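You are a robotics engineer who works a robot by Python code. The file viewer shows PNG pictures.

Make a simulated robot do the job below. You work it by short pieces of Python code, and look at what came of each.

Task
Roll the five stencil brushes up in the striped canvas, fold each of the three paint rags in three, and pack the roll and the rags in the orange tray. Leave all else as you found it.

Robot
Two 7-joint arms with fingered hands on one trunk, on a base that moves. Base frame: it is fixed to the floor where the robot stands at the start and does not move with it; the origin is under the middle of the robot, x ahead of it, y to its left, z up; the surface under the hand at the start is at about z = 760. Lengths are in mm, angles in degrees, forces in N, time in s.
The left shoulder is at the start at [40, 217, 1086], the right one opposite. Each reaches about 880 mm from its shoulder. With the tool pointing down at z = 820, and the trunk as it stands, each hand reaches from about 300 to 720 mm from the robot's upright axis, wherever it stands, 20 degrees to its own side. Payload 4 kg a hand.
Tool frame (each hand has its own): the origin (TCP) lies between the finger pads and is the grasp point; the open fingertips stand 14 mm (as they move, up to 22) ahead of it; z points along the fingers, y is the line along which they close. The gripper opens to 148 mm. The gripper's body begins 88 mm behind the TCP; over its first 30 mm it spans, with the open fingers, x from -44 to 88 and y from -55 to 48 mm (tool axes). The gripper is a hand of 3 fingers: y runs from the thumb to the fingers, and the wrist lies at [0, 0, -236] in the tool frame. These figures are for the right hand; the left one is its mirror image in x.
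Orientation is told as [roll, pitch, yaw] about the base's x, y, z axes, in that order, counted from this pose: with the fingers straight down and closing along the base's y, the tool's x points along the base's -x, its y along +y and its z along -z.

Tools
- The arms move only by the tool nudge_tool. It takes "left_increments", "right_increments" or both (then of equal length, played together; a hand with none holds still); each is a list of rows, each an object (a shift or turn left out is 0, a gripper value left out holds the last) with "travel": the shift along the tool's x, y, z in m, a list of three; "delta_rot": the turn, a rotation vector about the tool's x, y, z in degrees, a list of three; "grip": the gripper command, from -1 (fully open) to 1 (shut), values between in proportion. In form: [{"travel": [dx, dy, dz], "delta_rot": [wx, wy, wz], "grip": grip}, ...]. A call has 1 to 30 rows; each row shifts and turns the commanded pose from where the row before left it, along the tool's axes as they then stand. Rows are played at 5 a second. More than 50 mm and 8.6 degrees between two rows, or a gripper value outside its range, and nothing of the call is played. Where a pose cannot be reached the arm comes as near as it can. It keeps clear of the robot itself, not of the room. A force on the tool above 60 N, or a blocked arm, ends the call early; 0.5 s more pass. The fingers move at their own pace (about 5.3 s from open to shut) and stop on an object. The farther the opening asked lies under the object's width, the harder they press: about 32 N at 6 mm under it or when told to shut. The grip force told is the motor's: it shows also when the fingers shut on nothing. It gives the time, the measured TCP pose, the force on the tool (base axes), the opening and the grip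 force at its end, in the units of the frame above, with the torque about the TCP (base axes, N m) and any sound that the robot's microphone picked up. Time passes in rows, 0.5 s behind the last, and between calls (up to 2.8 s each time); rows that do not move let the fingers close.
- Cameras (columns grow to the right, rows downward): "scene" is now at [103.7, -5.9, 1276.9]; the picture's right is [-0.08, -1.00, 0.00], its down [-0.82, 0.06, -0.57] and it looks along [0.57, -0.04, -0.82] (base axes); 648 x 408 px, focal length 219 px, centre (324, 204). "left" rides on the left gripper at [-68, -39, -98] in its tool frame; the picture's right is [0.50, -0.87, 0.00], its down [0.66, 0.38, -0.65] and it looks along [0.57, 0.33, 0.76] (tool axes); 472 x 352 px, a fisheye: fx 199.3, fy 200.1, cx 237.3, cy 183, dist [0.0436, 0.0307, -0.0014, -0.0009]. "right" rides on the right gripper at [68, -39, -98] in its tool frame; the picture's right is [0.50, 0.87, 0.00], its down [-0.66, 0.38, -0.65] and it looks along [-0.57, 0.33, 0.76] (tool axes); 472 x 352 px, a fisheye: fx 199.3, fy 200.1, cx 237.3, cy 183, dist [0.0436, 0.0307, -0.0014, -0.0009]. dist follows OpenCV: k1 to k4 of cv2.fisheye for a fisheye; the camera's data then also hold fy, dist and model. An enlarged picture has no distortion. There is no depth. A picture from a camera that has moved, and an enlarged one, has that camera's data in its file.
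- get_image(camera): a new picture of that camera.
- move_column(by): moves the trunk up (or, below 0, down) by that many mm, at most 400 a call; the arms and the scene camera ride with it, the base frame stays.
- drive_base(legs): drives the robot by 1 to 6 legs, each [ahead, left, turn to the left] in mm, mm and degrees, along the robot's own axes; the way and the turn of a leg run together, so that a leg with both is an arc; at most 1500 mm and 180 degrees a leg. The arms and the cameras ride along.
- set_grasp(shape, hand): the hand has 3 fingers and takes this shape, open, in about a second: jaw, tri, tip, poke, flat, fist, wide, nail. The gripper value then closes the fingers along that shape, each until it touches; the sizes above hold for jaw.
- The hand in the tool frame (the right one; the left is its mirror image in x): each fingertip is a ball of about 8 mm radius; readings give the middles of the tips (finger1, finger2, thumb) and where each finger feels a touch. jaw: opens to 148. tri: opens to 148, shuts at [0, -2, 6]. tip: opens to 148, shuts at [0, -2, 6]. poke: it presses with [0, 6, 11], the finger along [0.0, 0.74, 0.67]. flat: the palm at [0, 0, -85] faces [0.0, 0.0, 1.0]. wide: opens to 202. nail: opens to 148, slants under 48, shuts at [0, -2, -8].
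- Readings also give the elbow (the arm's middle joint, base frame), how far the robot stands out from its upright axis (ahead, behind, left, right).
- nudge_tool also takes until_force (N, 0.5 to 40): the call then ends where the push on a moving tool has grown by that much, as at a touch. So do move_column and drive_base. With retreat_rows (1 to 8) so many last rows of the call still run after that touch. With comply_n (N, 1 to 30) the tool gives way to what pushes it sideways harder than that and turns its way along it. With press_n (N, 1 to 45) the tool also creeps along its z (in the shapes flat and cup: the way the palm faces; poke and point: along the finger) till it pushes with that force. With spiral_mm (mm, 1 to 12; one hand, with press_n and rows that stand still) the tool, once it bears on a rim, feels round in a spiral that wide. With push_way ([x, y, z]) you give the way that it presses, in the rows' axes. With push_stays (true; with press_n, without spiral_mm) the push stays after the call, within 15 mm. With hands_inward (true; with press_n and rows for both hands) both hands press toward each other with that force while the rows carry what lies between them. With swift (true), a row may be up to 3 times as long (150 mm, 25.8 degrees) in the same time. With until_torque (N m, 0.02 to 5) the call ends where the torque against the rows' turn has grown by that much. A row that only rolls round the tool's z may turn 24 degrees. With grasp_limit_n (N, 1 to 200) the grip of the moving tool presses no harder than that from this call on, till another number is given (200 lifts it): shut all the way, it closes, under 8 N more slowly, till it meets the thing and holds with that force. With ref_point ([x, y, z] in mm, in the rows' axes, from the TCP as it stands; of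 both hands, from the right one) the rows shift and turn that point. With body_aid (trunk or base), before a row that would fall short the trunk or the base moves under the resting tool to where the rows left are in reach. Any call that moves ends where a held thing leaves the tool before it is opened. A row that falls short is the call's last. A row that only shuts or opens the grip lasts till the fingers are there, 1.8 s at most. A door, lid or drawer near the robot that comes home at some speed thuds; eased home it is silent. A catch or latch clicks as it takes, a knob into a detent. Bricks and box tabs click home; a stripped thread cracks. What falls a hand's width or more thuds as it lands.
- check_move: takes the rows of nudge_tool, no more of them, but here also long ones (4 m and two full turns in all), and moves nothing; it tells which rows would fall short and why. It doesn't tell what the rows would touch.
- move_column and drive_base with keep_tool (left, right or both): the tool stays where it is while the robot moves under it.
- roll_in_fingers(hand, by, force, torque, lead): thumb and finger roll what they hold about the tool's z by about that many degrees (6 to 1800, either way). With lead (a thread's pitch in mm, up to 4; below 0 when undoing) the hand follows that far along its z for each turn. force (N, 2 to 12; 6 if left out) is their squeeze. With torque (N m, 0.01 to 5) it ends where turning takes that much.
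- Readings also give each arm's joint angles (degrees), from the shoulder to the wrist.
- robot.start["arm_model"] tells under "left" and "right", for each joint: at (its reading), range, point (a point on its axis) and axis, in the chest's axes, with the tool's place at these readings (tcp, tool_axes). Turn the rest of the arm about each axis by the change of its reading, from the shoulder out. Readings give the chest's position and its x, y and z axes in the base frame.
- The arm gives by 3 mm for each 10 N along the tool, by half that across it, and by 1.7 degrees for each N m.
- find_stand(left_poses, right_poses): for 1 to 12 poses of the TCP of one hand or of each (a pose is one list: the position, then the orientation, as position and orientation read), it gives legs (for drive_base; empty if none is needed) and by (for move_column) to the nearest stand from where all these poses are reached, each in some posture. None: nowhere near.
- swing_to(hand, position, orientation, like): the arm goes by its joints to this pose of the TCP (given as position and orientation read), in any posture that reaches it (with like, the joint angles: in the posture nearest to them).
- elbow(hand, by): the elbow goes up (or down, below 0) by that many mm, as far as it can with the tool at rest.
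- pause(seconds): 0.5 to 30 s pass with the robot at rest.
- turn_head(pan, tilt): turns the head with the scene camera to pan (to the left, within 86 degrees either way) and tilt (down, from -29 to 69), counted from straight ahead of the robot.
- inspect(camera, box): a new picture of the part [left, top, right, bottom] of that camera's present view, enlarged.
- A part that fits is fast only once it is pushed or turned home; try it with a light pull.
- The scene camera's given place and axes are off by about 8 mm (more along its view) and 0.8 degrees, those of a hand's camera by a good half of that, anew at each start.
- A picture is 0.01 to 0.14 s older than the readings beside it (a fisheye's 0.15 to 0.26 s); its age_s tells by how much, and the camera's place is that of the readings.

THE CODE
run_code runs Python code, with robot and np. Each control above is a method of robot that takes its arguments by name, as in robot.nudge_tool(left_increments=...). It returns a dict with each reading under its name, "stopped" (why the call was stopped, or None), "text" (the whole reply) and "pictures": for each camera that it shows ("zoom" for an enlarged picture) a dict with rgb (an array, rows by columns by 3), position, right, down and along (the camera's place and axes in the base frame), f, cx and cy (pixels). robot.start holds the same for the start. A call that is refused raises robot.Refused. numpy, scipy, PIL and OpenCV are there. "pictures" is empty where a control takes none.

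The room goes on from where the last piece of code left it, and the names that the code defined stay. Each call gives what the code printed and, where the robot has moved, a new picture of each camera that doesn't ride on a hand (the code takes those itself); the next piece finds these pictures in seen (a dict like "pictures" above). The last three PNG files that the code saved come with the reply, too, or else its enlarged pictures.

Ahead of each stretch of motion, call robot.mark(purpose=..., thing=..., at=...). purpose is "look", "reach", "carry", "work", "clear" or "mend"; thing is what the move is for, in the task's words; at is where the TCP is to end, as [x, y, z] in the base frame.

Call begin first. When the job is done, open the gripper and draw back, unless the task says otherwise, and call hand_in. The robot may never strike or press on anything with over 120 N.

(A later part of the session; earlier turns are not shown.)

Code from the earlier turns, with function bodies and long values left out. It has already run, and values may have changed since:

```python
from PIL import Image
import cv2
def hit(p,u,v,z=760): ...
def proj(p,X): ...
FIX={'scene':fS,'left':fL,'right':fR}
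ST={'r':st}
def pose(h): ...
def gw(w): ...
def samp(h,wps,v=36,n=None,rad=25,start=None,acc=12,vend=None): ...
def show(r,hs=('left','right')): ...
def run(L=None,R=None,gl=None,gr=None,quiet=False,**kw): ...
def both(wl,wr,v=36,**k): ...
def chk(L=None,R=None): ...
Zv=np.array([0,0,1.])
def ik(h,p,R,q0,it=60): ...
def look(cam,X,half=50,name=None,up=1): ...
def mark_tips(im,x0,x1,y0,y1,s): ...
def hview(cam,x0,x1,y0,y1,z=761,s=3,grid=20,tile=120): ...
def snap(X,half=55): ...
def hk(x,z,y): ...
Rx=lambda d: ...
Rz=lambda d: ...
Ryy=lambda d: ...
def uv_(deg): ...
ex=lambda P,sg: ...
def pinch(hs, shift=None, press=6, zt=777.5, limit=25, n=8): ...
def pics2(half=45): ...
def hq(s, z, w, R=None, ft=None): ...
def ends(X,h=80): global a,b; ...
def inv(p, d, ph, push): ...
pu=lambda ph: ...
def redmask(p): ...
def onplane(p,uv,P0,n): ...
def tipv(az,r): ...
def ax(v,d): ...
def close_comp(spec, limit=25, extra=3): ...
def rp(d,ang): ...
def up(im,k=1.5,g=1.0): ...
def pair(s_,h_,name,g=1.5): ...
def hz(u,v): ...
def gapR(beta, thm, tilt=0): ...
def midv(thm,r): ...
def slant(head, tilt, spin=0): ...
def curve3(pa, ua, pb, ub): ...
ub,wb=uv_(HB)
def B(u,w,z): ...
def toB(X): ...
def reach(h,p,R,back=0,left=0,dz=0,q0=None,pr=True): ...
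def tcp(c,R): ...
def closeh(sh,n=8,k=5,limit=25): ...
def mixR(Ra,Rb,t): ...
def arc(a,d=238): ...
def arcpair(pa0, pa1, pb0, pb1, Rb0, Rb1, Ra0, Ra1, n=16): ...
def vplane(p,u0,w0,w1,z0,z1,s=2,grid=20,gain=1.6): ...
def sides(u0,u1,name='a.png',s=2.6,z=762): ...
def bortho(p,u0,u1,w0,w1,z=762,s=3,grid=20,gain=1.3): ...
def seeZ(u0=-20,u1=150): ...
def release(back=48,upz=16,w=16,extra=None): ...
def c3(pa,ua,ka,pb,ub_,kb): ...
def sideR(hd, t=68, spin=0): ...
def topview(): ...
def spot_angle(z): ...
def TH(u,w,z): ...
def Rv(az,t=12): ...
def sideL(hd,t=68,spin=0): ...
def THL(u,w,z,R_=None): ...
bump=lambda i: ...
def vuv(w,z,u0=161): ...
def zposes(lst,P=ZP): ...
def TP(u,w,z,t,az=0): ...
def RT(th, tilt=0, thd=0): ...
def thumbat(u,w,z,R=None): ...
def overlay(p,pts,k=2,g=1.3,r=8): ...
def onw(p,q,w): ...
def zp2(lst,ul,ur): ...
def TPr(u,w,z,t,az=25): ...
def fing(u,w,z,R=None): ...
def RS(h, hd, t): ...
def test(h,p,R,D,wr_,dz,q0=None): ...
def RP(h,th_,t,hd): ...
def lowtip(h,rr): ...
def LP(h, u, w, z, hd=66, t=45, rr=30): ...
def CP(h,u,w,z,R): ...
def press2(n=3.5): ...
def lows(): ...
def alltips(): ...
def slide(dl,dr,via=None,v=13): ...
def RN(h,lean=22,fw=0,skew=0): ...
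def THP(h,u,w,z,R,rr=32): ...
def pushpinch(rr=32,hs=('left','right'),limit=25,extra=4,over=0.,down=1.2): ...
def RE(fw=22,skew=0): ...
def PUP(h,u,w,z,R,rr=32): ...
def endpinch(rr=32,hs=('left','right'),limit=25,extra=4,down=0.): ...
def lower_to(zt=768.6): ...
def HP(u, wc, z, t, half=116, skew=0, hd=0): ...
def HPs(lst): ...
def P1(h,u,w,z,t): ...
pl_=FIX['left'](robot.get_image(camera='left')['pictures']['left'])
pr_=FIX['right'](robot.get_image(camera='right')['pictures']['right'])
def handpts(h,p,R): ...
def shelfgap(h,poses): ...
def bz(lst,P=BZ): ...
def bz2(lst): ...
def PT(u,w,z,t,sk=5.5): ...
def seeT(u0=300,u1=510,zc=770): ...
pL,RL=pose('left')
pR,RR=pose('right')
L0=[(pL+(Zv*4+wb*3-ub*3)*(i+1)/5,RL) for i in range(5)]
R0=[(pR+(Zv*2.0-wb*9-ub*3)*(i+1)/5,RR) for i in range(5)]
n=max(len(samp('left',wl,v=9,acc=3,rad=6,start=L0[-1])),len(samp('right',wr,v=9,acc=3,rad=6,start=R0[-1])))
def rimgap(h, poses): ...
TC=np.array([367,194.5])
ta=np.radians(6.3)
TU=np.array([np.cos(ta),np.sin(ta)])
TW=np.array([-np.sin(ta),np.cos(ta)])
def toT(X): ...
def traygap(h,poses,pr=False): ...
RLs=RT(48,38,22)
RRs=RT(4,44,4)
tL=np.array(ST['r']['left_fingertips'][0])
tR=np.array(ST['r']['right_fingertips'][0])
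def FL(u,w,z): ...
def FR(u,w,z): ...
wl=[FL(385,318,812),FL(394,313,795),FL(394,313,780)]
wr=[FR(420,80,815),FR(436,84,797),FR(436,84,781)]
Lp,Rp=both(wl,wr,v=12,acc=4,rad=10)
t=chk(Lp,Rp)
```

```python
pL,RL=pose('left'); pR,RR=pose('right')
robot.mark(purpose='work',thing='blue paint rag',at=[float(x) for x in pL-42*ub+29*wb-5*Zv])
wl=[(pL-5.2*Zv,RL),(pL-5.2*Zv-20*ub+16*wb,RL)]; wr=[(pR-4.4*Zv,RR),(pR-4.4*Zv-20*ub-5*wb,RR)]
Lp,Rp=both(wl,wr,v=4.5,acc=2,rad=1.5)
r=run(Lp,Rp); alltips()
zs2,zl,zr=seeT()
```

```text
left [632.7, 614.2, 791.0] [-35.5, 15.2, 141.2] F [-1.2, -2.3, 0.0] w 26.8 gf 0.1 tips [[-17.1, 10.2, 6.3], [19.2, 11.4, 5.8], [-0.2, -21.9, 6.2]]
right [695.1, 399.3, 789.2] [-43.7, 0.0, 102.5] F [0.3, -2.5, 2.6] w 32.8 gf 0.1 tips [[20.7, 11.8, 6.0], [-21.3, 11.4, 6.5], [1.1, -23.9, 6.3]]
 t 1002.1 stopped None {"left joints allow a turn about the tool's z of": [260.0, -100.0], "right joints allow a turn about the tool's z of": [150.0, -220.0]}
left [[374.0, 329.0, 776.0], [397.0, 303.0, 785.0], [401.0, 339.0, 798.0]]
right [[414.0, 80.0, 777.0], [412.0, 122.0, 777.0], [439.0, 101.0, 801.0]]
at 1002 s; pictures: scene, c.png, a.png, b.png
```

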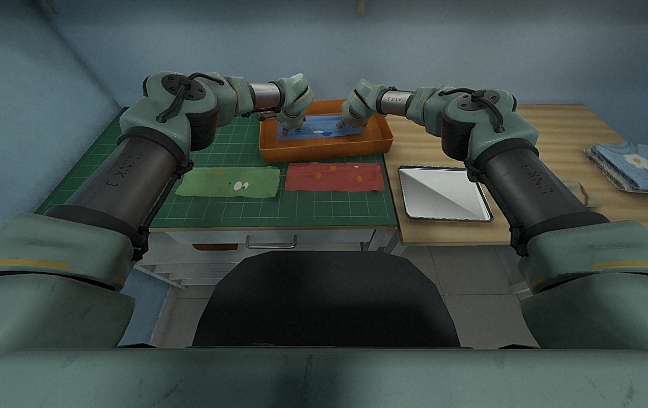

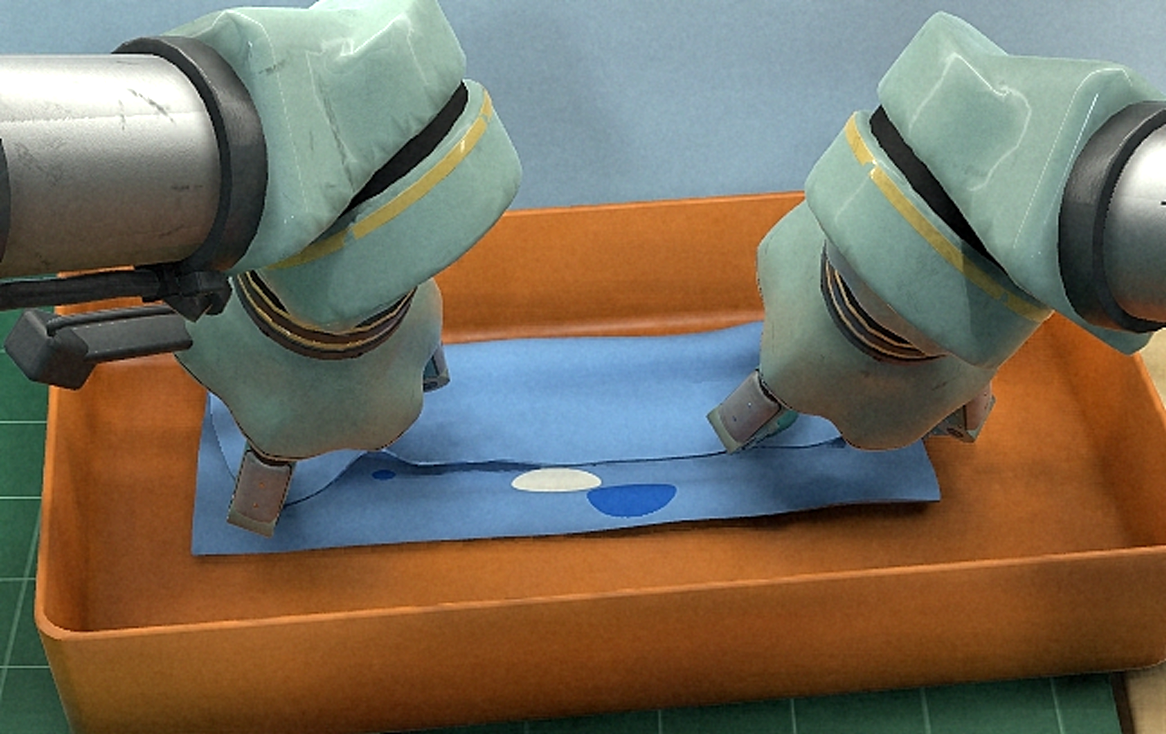

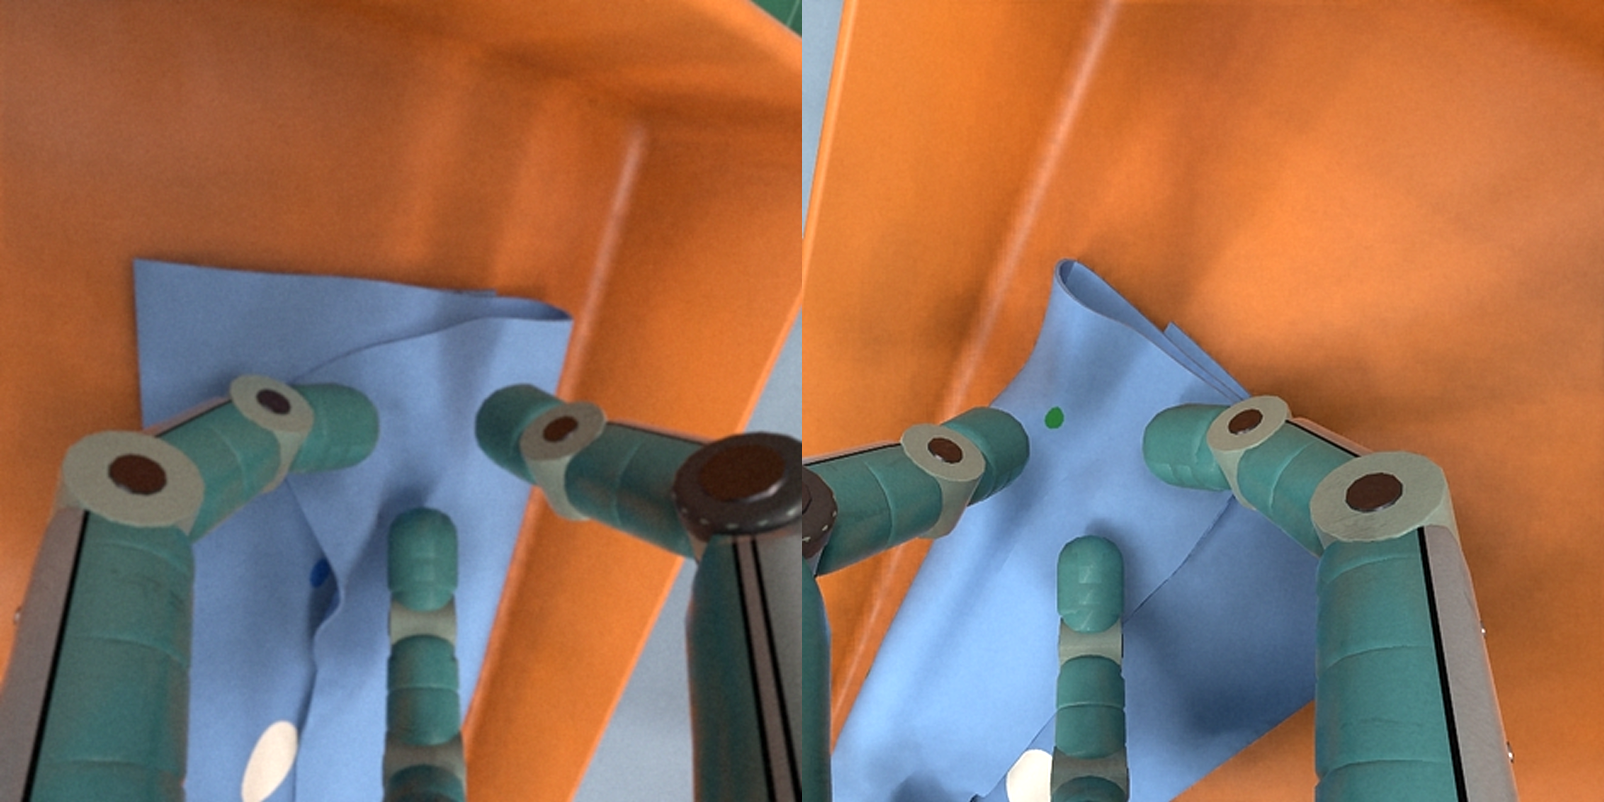

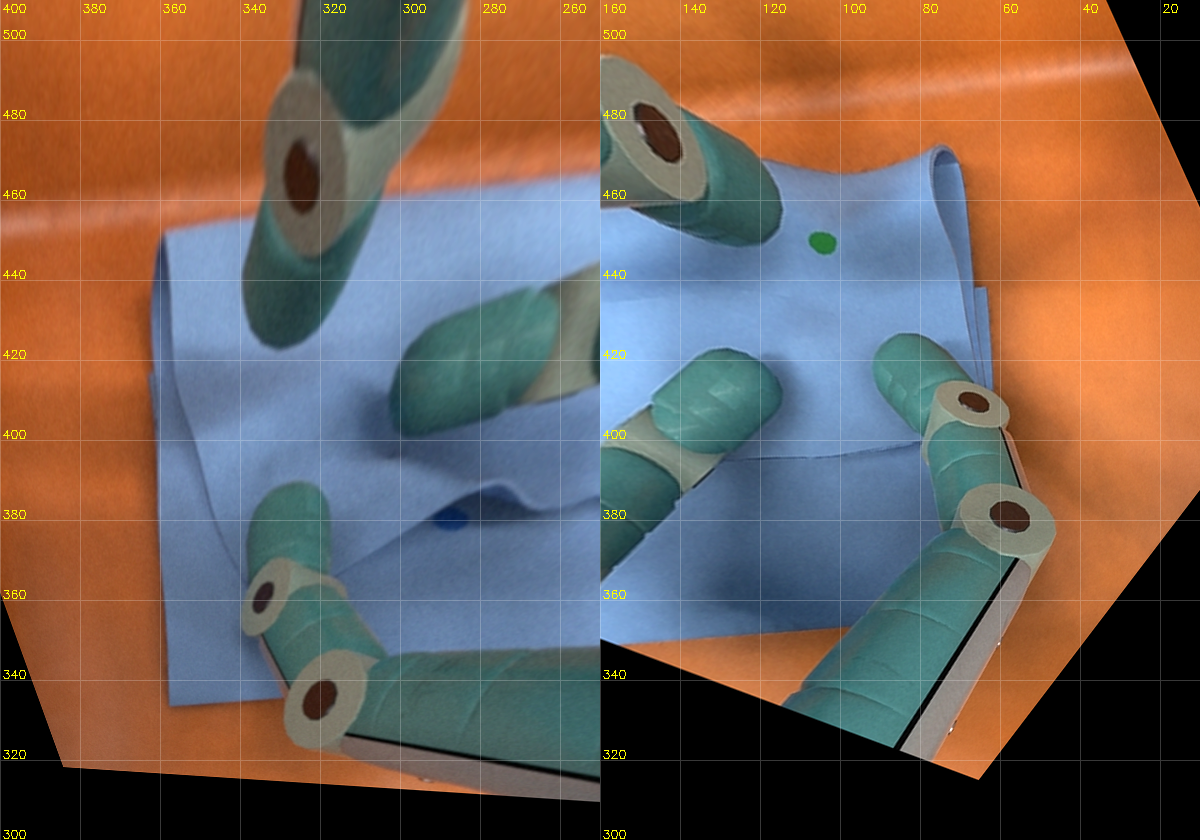

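```python
cb=np.array([ST['r']['robot x, y, heading'][0],ST['r']['robot x, y, heading'][1],0]); print(toB(cb))
ims=[]
for p,box in ((pl_,(0,170,150,352)),(pr_,(322,170,472,352))):
    k=5; im=up(p['rgb'],k,2.2).copy()
    for z_,col in ((150,(255,0,0)),(250,(0,255,0)),(350,(0,128,255))):
        for a in range(-180,180,4):
            uv=proj(p,cb+np.array([280*np.cos(np.radians(a)),280*np.sin(np.radians(a)),z_]))[0]*k
            if 0<uv[0]<im.shape[1] and 0<uv[1]<im.shape[0]: cv2.circle(im,(int(uv[0]),int(uv[1])),2,col,-1)
    ims.append(im[box[1]*k:box[3]*k,box[0]*k:box[2]*k])
Image.fromarray(np.hstack(ims)).save('a.png')
s=FIX['scene'](robot.get_image(camera='scene')['pictures']['scene'])
for z_ in (700,800,900,950): print(z_,[toB(hit(s,*uv,z_)).round().tolist() for uv in ((320,250),(268,251),(372,251),(232,271),(415,271),(195,335),(456,335))])
print(robot.start['stands out'])
```

```text
[-378.8719697   198.62520125    0.        ]
700 [[-43.0, 207.0, 700.0], [-45.0, 350.0, 700.0], [-47.0, 64.0, 700.0], [-99.0, 437.0, 700.0], [-102.0, -41.0, 700.0], [-242.0, 487.0, 700.0], [-246.0, -98.0, 700.0]]
800 [[-83.0, 205.0, 800.0], [-85.0, 323.0, 800.0], [-86.0, 88.0, 800.0], [-129.0, 395.0, 800.0], [-132.0, 1.0, 800.0], [-248.0, 437.0, 800.0], [-251.0, -47.0, 800.0]]
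900 [[-123.0, 204.0, 900.0], [-124.0, 297.0, 900.0], [-126.0, 111.0, 900.0], [-160.0, 353.0, 900.0], [-162.0, 42.0, 900.0], [-253.0, 386.0, 900.0], [-256.0, 5.0, 900.0]]
950 [[-143.0, 203.0, 950.0], [-144.0, 283.0, 950.0], [-146.0, 122.0, 950.0], [-175.0, 332.0, 950.0], [-177.0, 63.0, 950.0], [-256.0, 360.0, 950.0], [-258.0, 31.0, 950.0]]
[550.0, 280.0, 520.0, 480.0]
at 1002 s; pictures: a.png
```

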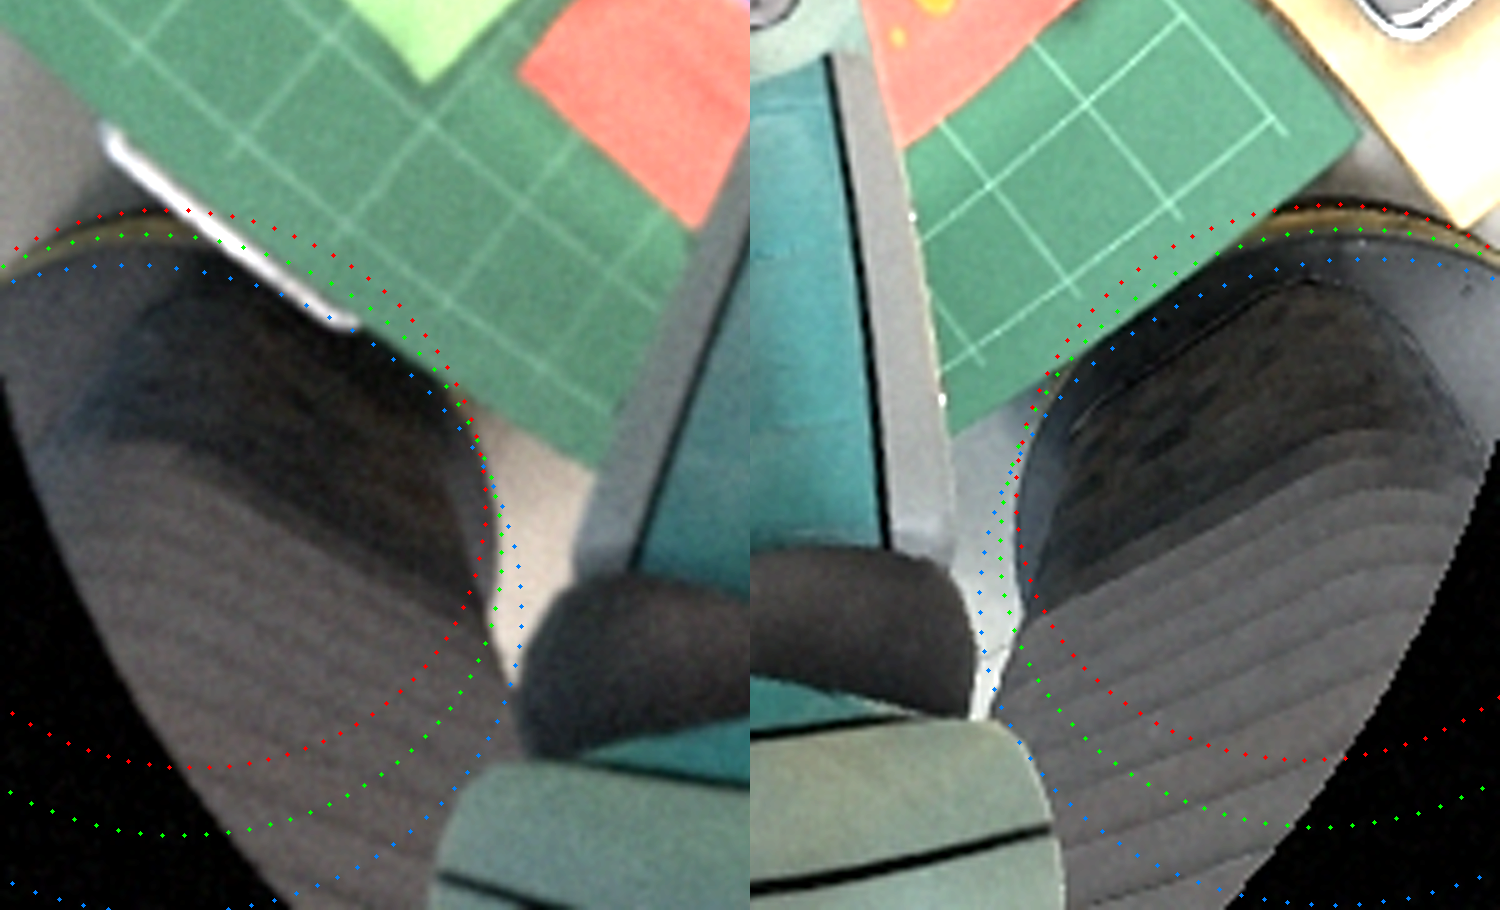

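```python
pL,RL=pose('left'); pR,RR=pose('right')
robot.mark(purpose='mend',thing='blue paint rag',at=[float(x) for x in pL-28*ub-8*wb])
RF=RT(5,32,5)
mid32=(tipv(30,32)+tipv(150,32))/2
def FP(u,w,z,R=RF): return (B(u,w,z)-R@mid32,R)
a=pL-29*ub-8*wb-0.3*Zv; b=pR-25*ub-14*wb
L1,R1=both([(a,RL)],[(b,RR)],v=6,acc=2)
wl=[(a+Zv*24,RL),FP(352,318,835)]; wr=[(b+Zv*24,RR),FP(374,88,835)]
n=max(len(samp('left',wl,v=13,acc=4,rad=12,start=L1[-1])),len(samp('right',wr,v=13,acc=4,rad=12,start=R1[-1])))
Lp=L1+samp('left',wl,v=13,acc=4,rad=12,start=L1[-1],n=n); Rp=R1+samp('right',wr,v=13,acc=4,rad=12,start=R1[-1],n=n)
print(len(Lp),traygap('left',Lp,1),traygap('right',Rp,1)); t=chk(Lp,Rp)
g=[None]*(len(L1)+3)+[gw(46)]*(len(Lp)-len(L1)-3)
if 'every row' in t:
    r=run(Lp,Rp,gl=g,gr=g); alltips()
    zs2,zl,zr=seeT(280,490)
```

```text
30 (20, (np.int64(75), array([-62., 190., 846.]))) (22, (np.int64(27), array([ -92., -106.,  827.])))
every row is in reach
left fingertips at the last pose, as now bent (base frame): [[600.0, 624.0, 838.0], [608.0, 587.0, 838.0], [631.0, 613.0, 855.0]]
right fingertips at the last pose, as now bent (base frame): [[662.0, 360.0, 837.0], [653.0, 401.0, 837.0], [687.0, 388.0, 856.0]]
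left [609.0, 608.2, 848.1] [-32.2, 0.4, 103.5] F [-0.7, -0.6, -1.9] w 45.2 gf 0.0 tips [[-26.6, 15.7, 5.7], [27.5, 15.4, 6.5], [-0.4, -31.1, 6.1]]
right [664.2, 382.6, 848.0] [-32.0, -0.2, 102.9] F [1.2, -1.6, 1.9] w 46.2 gf 0.0 tips [[27.1, 13.6, 5.9], [-25.6, 14.3, 5.9], [-0.6, -30.4, 5.8]]
 t 1008.4 stopped None {"left joints allow a turn about the tool's z of": [220.0, -150.0], "right joints allow a turn about the tool's z of": [150.0, -200.0]}
left [[350.0, 345.0, 835.0], [355.0, 292.0, 835.0], [392.0, 323.0, 860.0]]
right [[378.0, 61.0, 836.0], [373.0, 114.0, 836.0], [413.0, 92.0, 859.0]]
at 1008 s; pictures: scene, c.png, a.png, b.png
```

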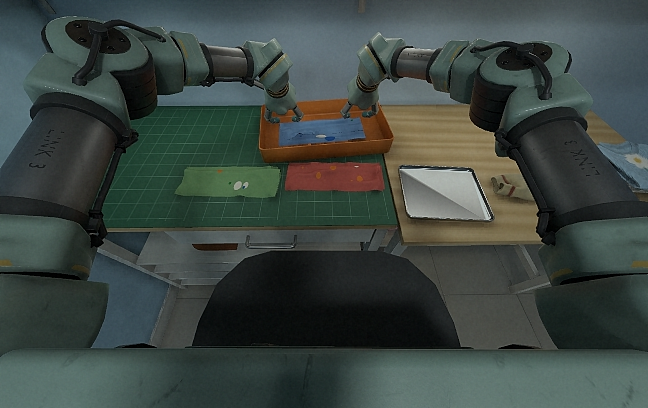

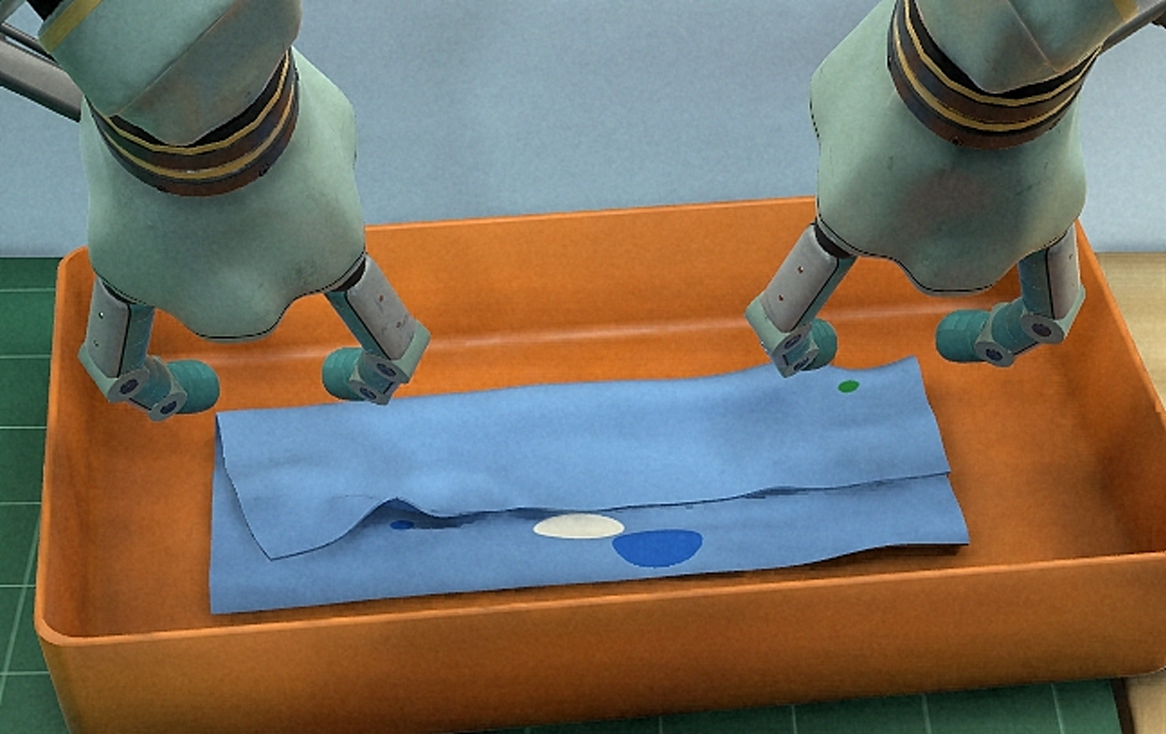

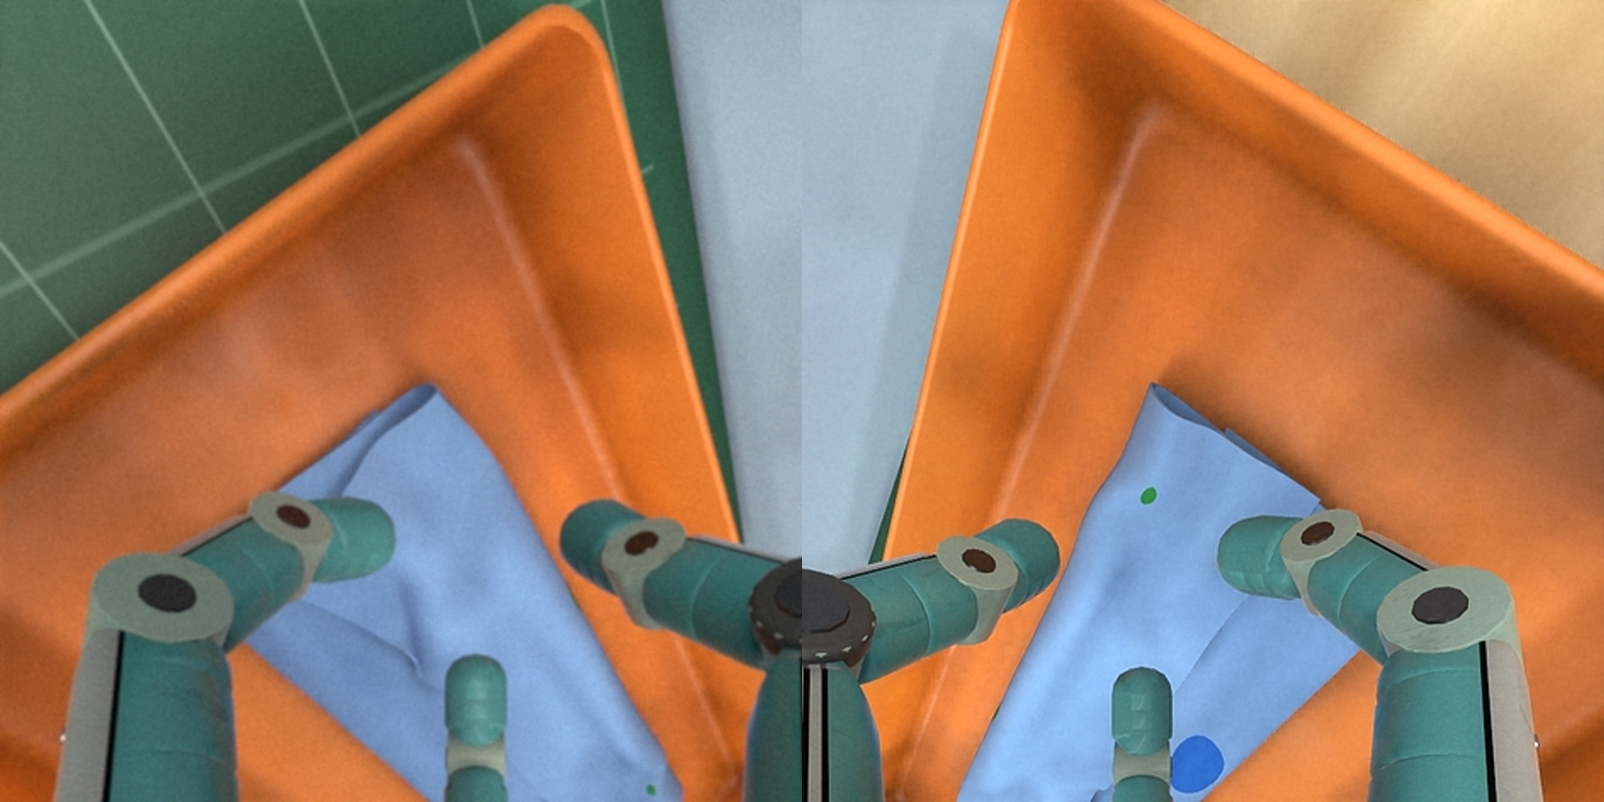

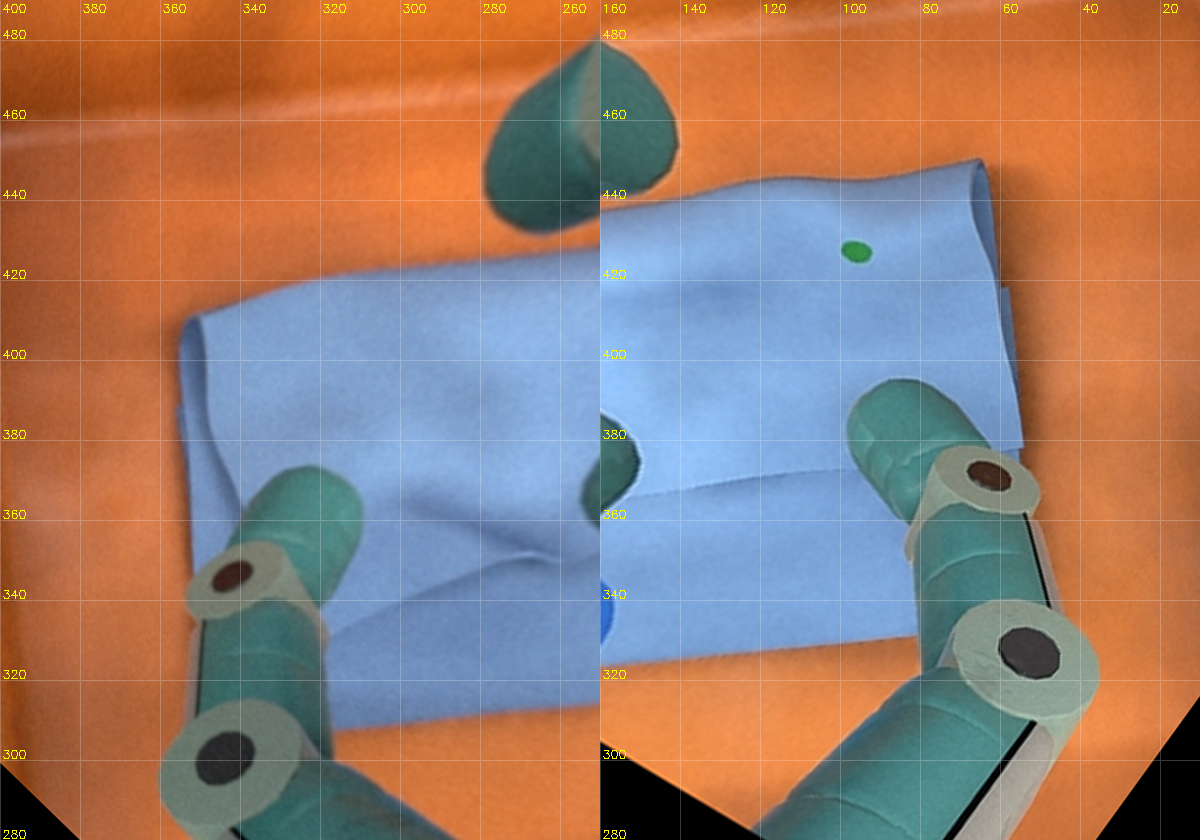

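```python
robot.mark(purpose='reach',thing='blue paint rag',at=[float(x) for x in pose('left')[0]+55*ub])
r=robot.drive_base(legs=[[55,0,0]]); ST['r']=r; show(r); alltips(); print(r['robot x, y, heading'],r['chest position'])
zs2,zl,zr=seeT(280,490)
```

```text
left [662.7, 615.9, 848.6] [-32.2, 0.4, 103.6] F [-1.1, -0.9, -2.4] w 45.2 gf 0.1 tips [[-26.6, 15.7, 5.7], [27.5, 15.4, 6.5], [-0.4, -31.1, 6.1]]
right [717.9, 390.0, 848.8] [-32.1, -0.1, 102.9] F [0.5, -2.8, 2.3] w 46.2 gf 0.0 tips [[27.1, 13.6, 5.9], [-25.6, 14.3, 5.9], [-0.6, -30.4, 5.8]]
 t 1010.2 stopped None 
left [[404.0, 345.0, 835.0], [410.0, 291.0, 835.0], [446.0, 323.0, 860.0]]
right [[432.0, 61.0, 837.0], [427.0, 113.0, 836.0], [467.0, 91.0, 860.0]]
[-55.0, 386.7, 8.0] [-47.2, 387.0, 1085.2]
at 1010 s; pictures: scene, c.png, a.png, b.png
```

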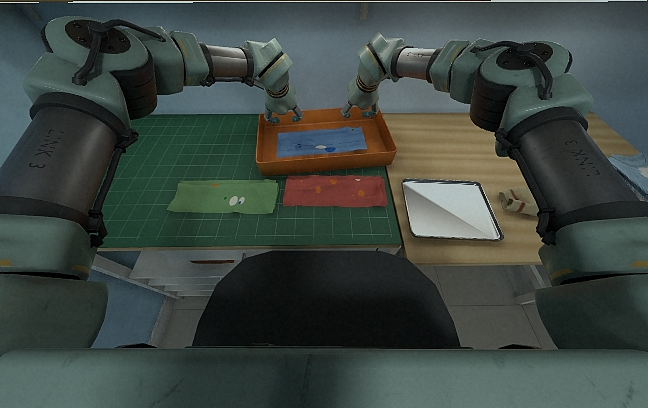

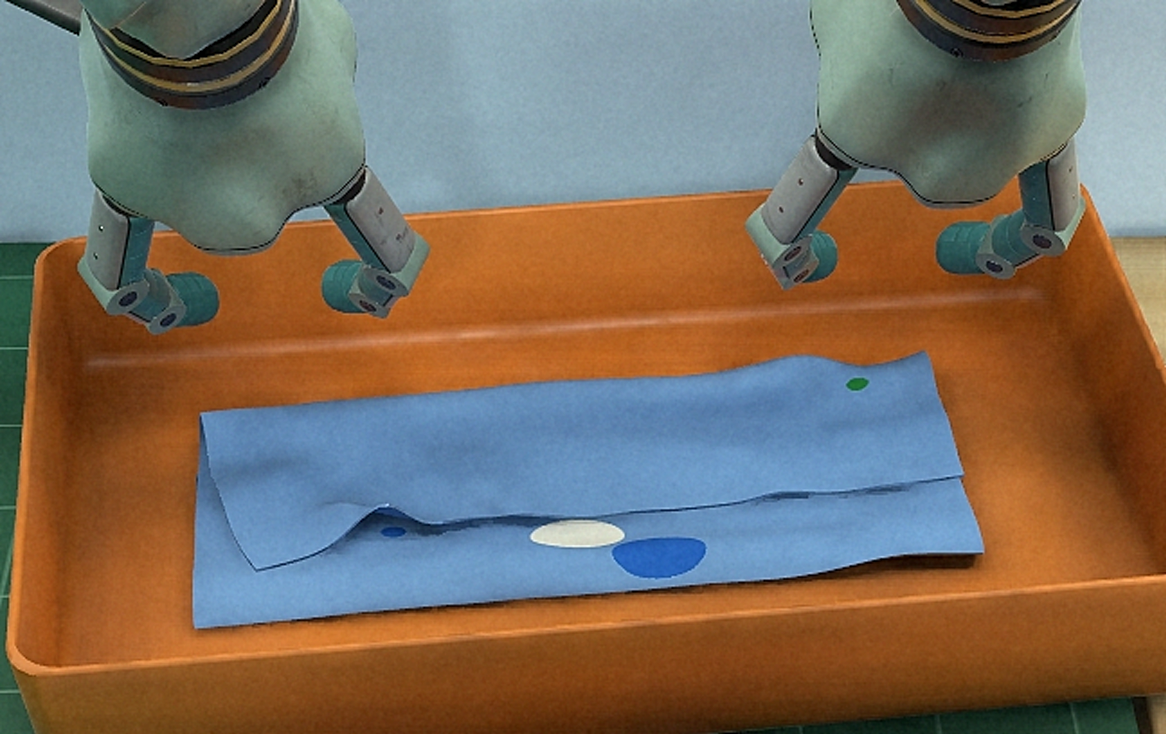

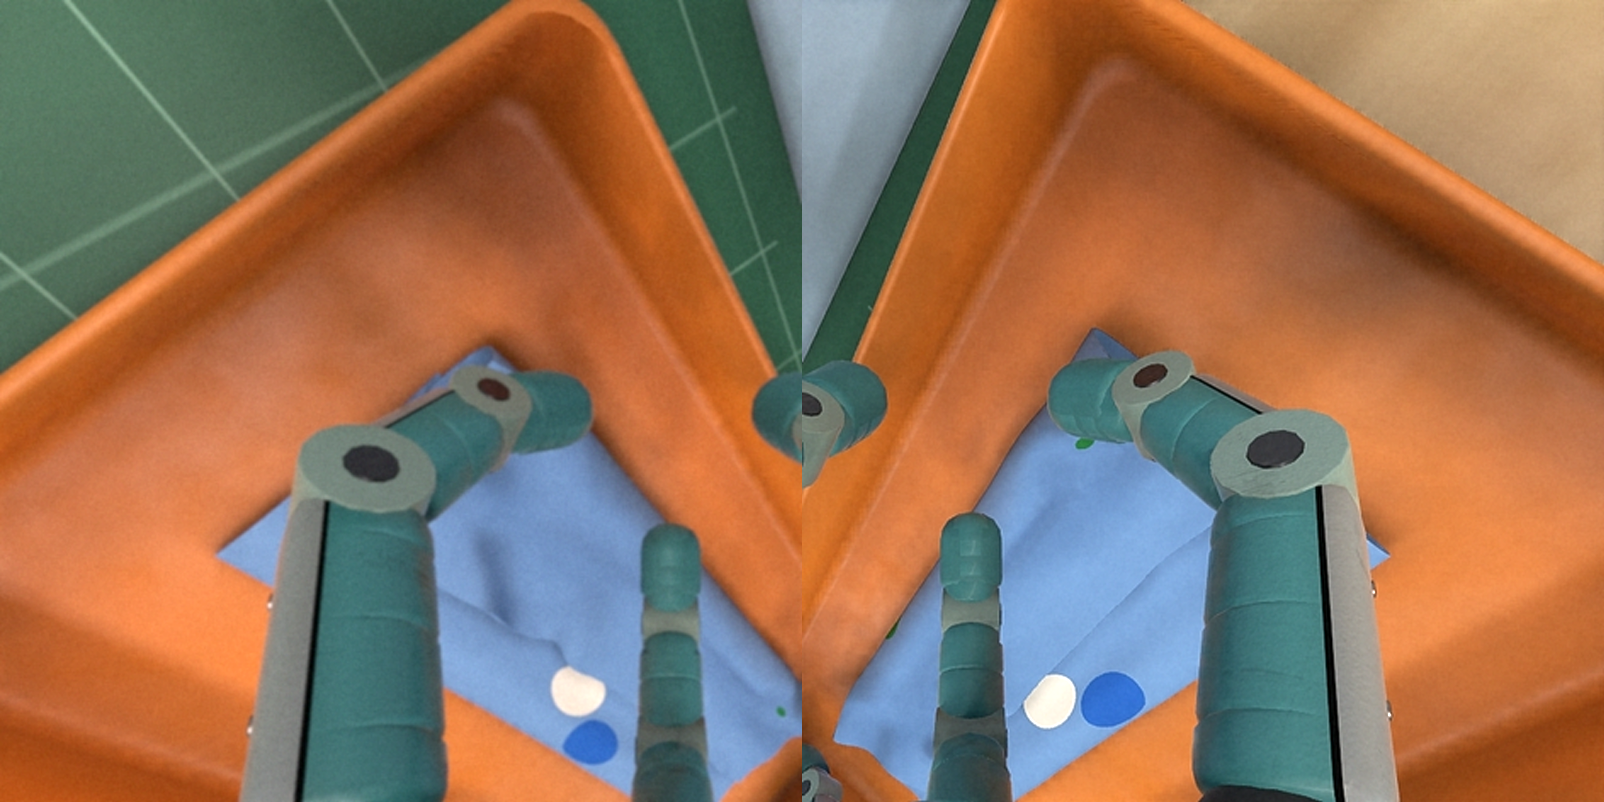

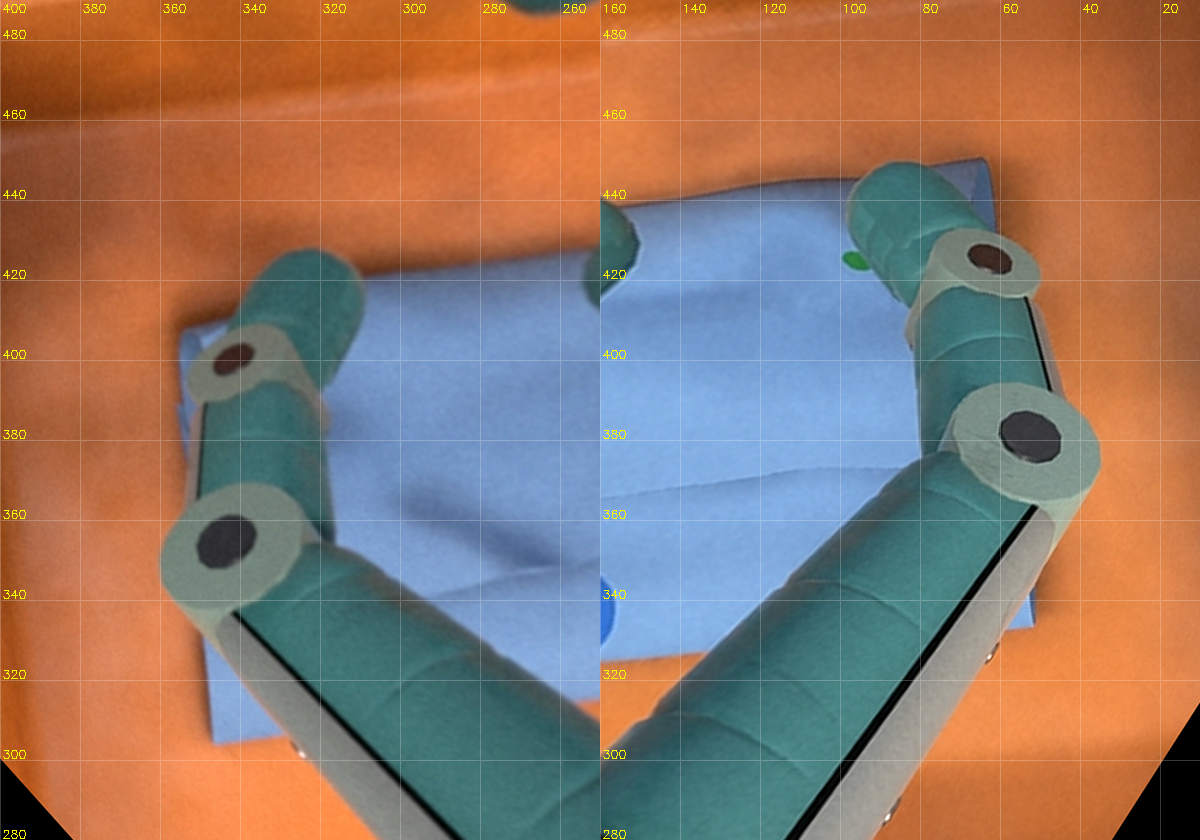

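```python
RLf=RT(6,28,6); RRf=RT(4,30,4)
m30=(tipv(30,30.5)+tipv(150,30.5))/2
def FP(u,w,z,R): return (B(u,w,z)-R@m30,R)
wl=[FP(403,317,795,RLf),FP(403,317,776,RLf)]; wr=[FP(431,93,795,RRf),FP(431,93,776,RRf)]
Lp,Rp=both(wl,wr,v=11,acc=3,rad=6)
print(len(Lp),traygap('left',Lp,1),traygap('right',Rp,1)); t=chk(Lp,Rp)
robot.mark(purpose='mend',thing='blue paint rag',at=[float(x) for x in wl[-1][0]])
if 'every row' in t:
    r=run(Lp,Rp); alltips()
    r=robot.nudge_tool(**{h+'_increments':[{'travel':[0,0,0.0003]},{},{},{}] for h in ('left','right')},press_n=4); ST['r']=r; show(r); alltips()
    zs2,zl,zr=seeT(280,490)
```

```text
10 (24, (np.int64(1), array([ 90., 118., 829.]))) (22, (np.int64(1), array([  92., -109.,  830.])))
every row is in reach
left fingertips at the last pose, as now bent (base frame): [[643.0, 637.0, 775.0], [657.0, 585.0, 776.0], [690.0, 621.0, 798.0]]
right fingertips at the last pose, as now bent (base frame): [[717.0, 367.0, 776.0], [705.0, 419.0, 776.0], [750.0, 402.0, 799.0]]
left [660.1, 613.7, 789.2] [-28.1, 0.0, 104.1] F [-1.4, -0.7, 0.4] w 45.4 gf 0.1 tips [[-27.2, 14.7, 6.6], [27.5, 15.4, 6.5], [-0.4, -31.1, 6.1]]
right [720.5, 396.1, 789.6] [-30.0, -0.3, 102.4] F [0.7, -1.6, 3.4] w 46.4 gf 0.0 tips [[27.5, 15.6, 5.1], [-25.6, 14.3, 5.9], [-0.6, -30.4, 5.8]]
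 t 1012.5 stopped None {"left joints allow a turn about the tool's z of": [210.0, -150.0], "right joints allow a turn about the tool's z of": [160.0, -190.0]}
left [[401.0, 344.0, 776.0], [406.0, 290.0, 776.0], [444.0, 321.0, 798.0]]
right [[433.0, 66.0, 777.0], [431.0, 119.0, 777.0], [471.0, 97.0, 800.0]]
left [661.0, 614.1, 787.8] [-28.0, 0.0, 104.1] F [-1.8, -1.2, 2.7] w 46.2 gf 0.0 tips [[-27.2, 14.8, 4.7], [27.5, 15.4, 6.5], [-0.4, -31.1, 6.1]]
right [720.5, 396.3, 788.3] [-30.0, -0.2, 102.4] F [0.1, -1.7, 3.4] w 46.0 gf 0.1 tips [[27.4, 16.2, 6.7], [-25.6, 14.3, 5.9], [-0.6, -30.4, 5.8]]
 t 1013.6 stopped None {'left_mean force': [-1.53, -1.07, 1.72], 'right_mean force': [-0.15, -1.8, 3.05], "left joints allow a turn about the tool's z of": [210.0, -150.0], "right joints allow a turn about the tool's z of": [160.0, -190.0]}
left [[401.0, 344.0, 777.0], [407.0, 290.0, 775.0], [445.0, 322.0, 797.0]]
right [[433.0, 66.0, 774.0], [431.0, 119.0, 776.0], [471.0, 97.0, 798.0]]
at 1014 s; pictures: scene, c.png, a.png, b.png
```

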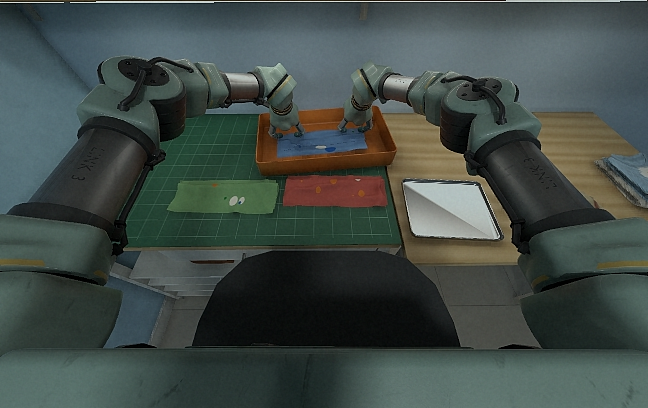

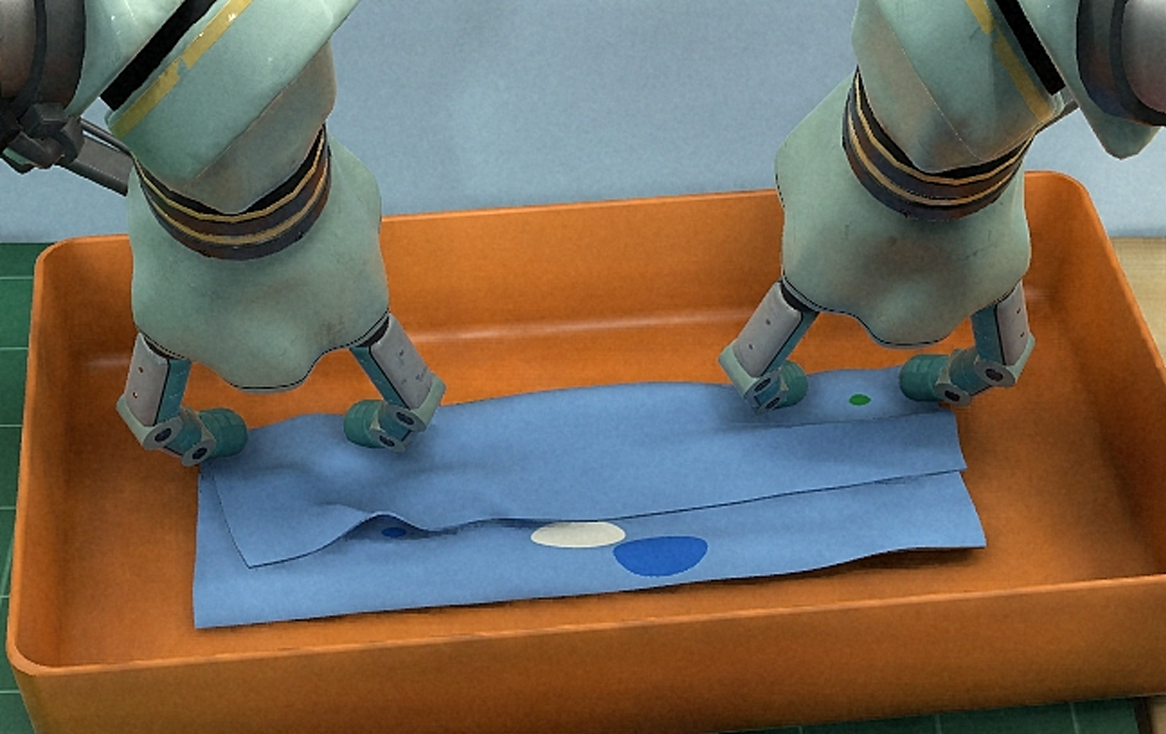

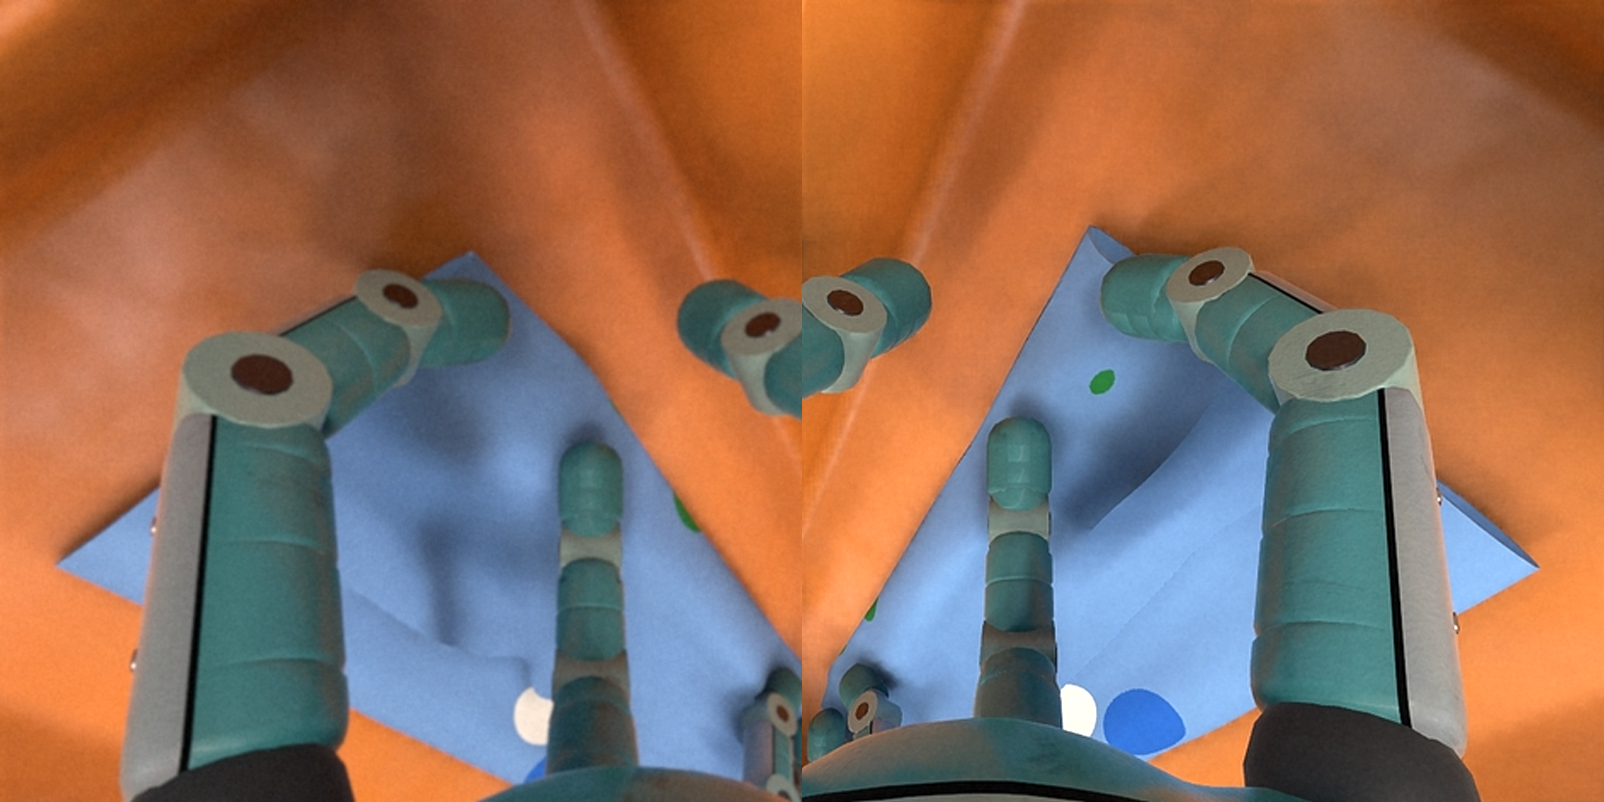

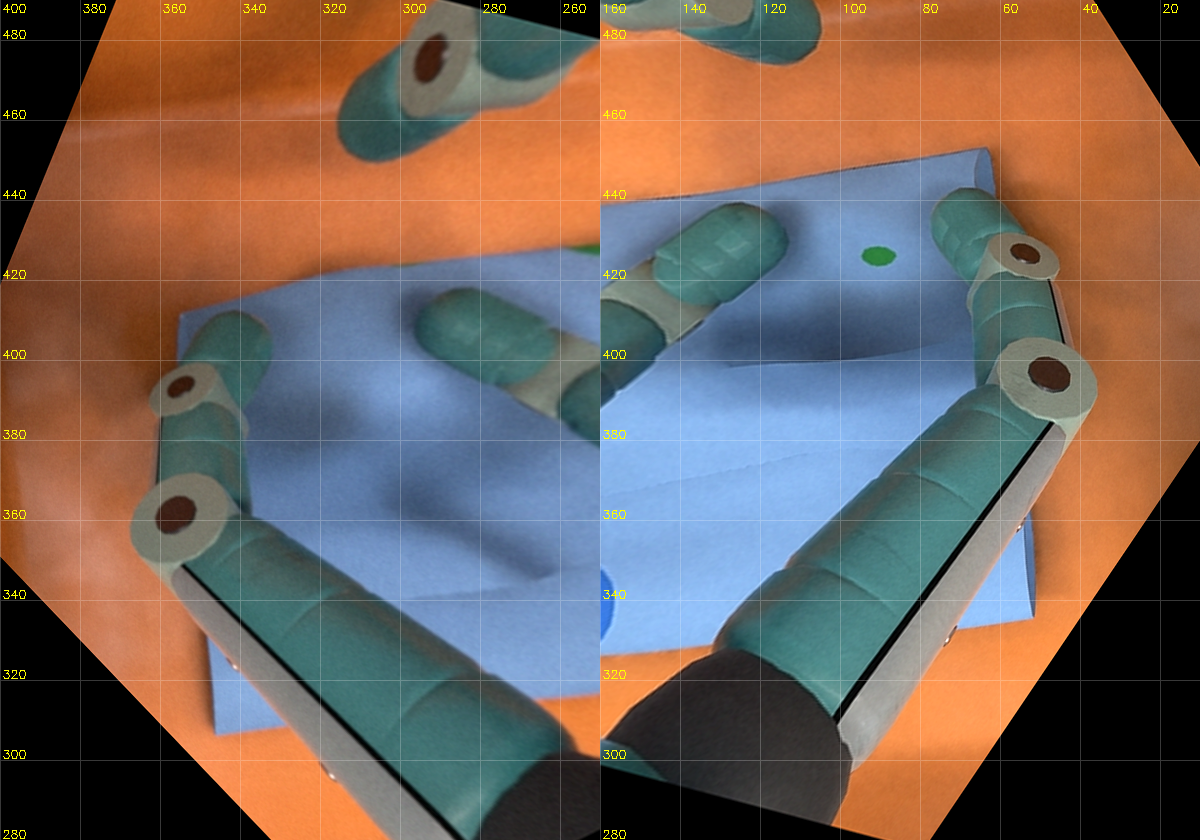

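```python
robot.mark(purpose='work',thing='blue paint rag',at=[float(x) for x in pose('left')[0]-19*wb-10*ub])
r=endpinch(rr=31,down=1.6,extra=4)
zs2,zl,zr=seeT(280,490)
```

```text
left [656.7, 592.9, 782.7] [-28.3, 0.1, 104.1] F [0.0, -1.1, 4.4] w 0.0 gf 24.8 tips [[-6.9, 0.6, 5.5], [8.3, 5.4, 6.4], [-0.4, -7.1, 5.7]]
right [707.7, 413.0, 782.8] [-30.2, -0.3, 102.5] F [0.8, -2.3, 5.8] w 0.0 gf 25.1 tips [[5.1, 1.0, 6.8], [-9.4, 3.7, 6.8], [-0.4, -6.6, 5.6]]
 t 1016.5 stopped None {'left_mean force': [-0.23, -0.47, 4.62], 'right_mean force': [0.29, -2.72, 6.35], "left joints allow a turn about the tool's z of": [220.0, -150.0], "right joints allow a turn about the tool's z of": [150.0, -200.0]}
left [[409.0, 305.0, 778.0], [406.0, 289.0, 775.0], [416.0, 299.0, 781.0]]
right [[435.0, 108.0, 776.0], [431.0, 122.0, 775.0], [440.0, 114.0, 781.0]]
at 1017 s; pictures: scene, c.png, a.png, b.png
```

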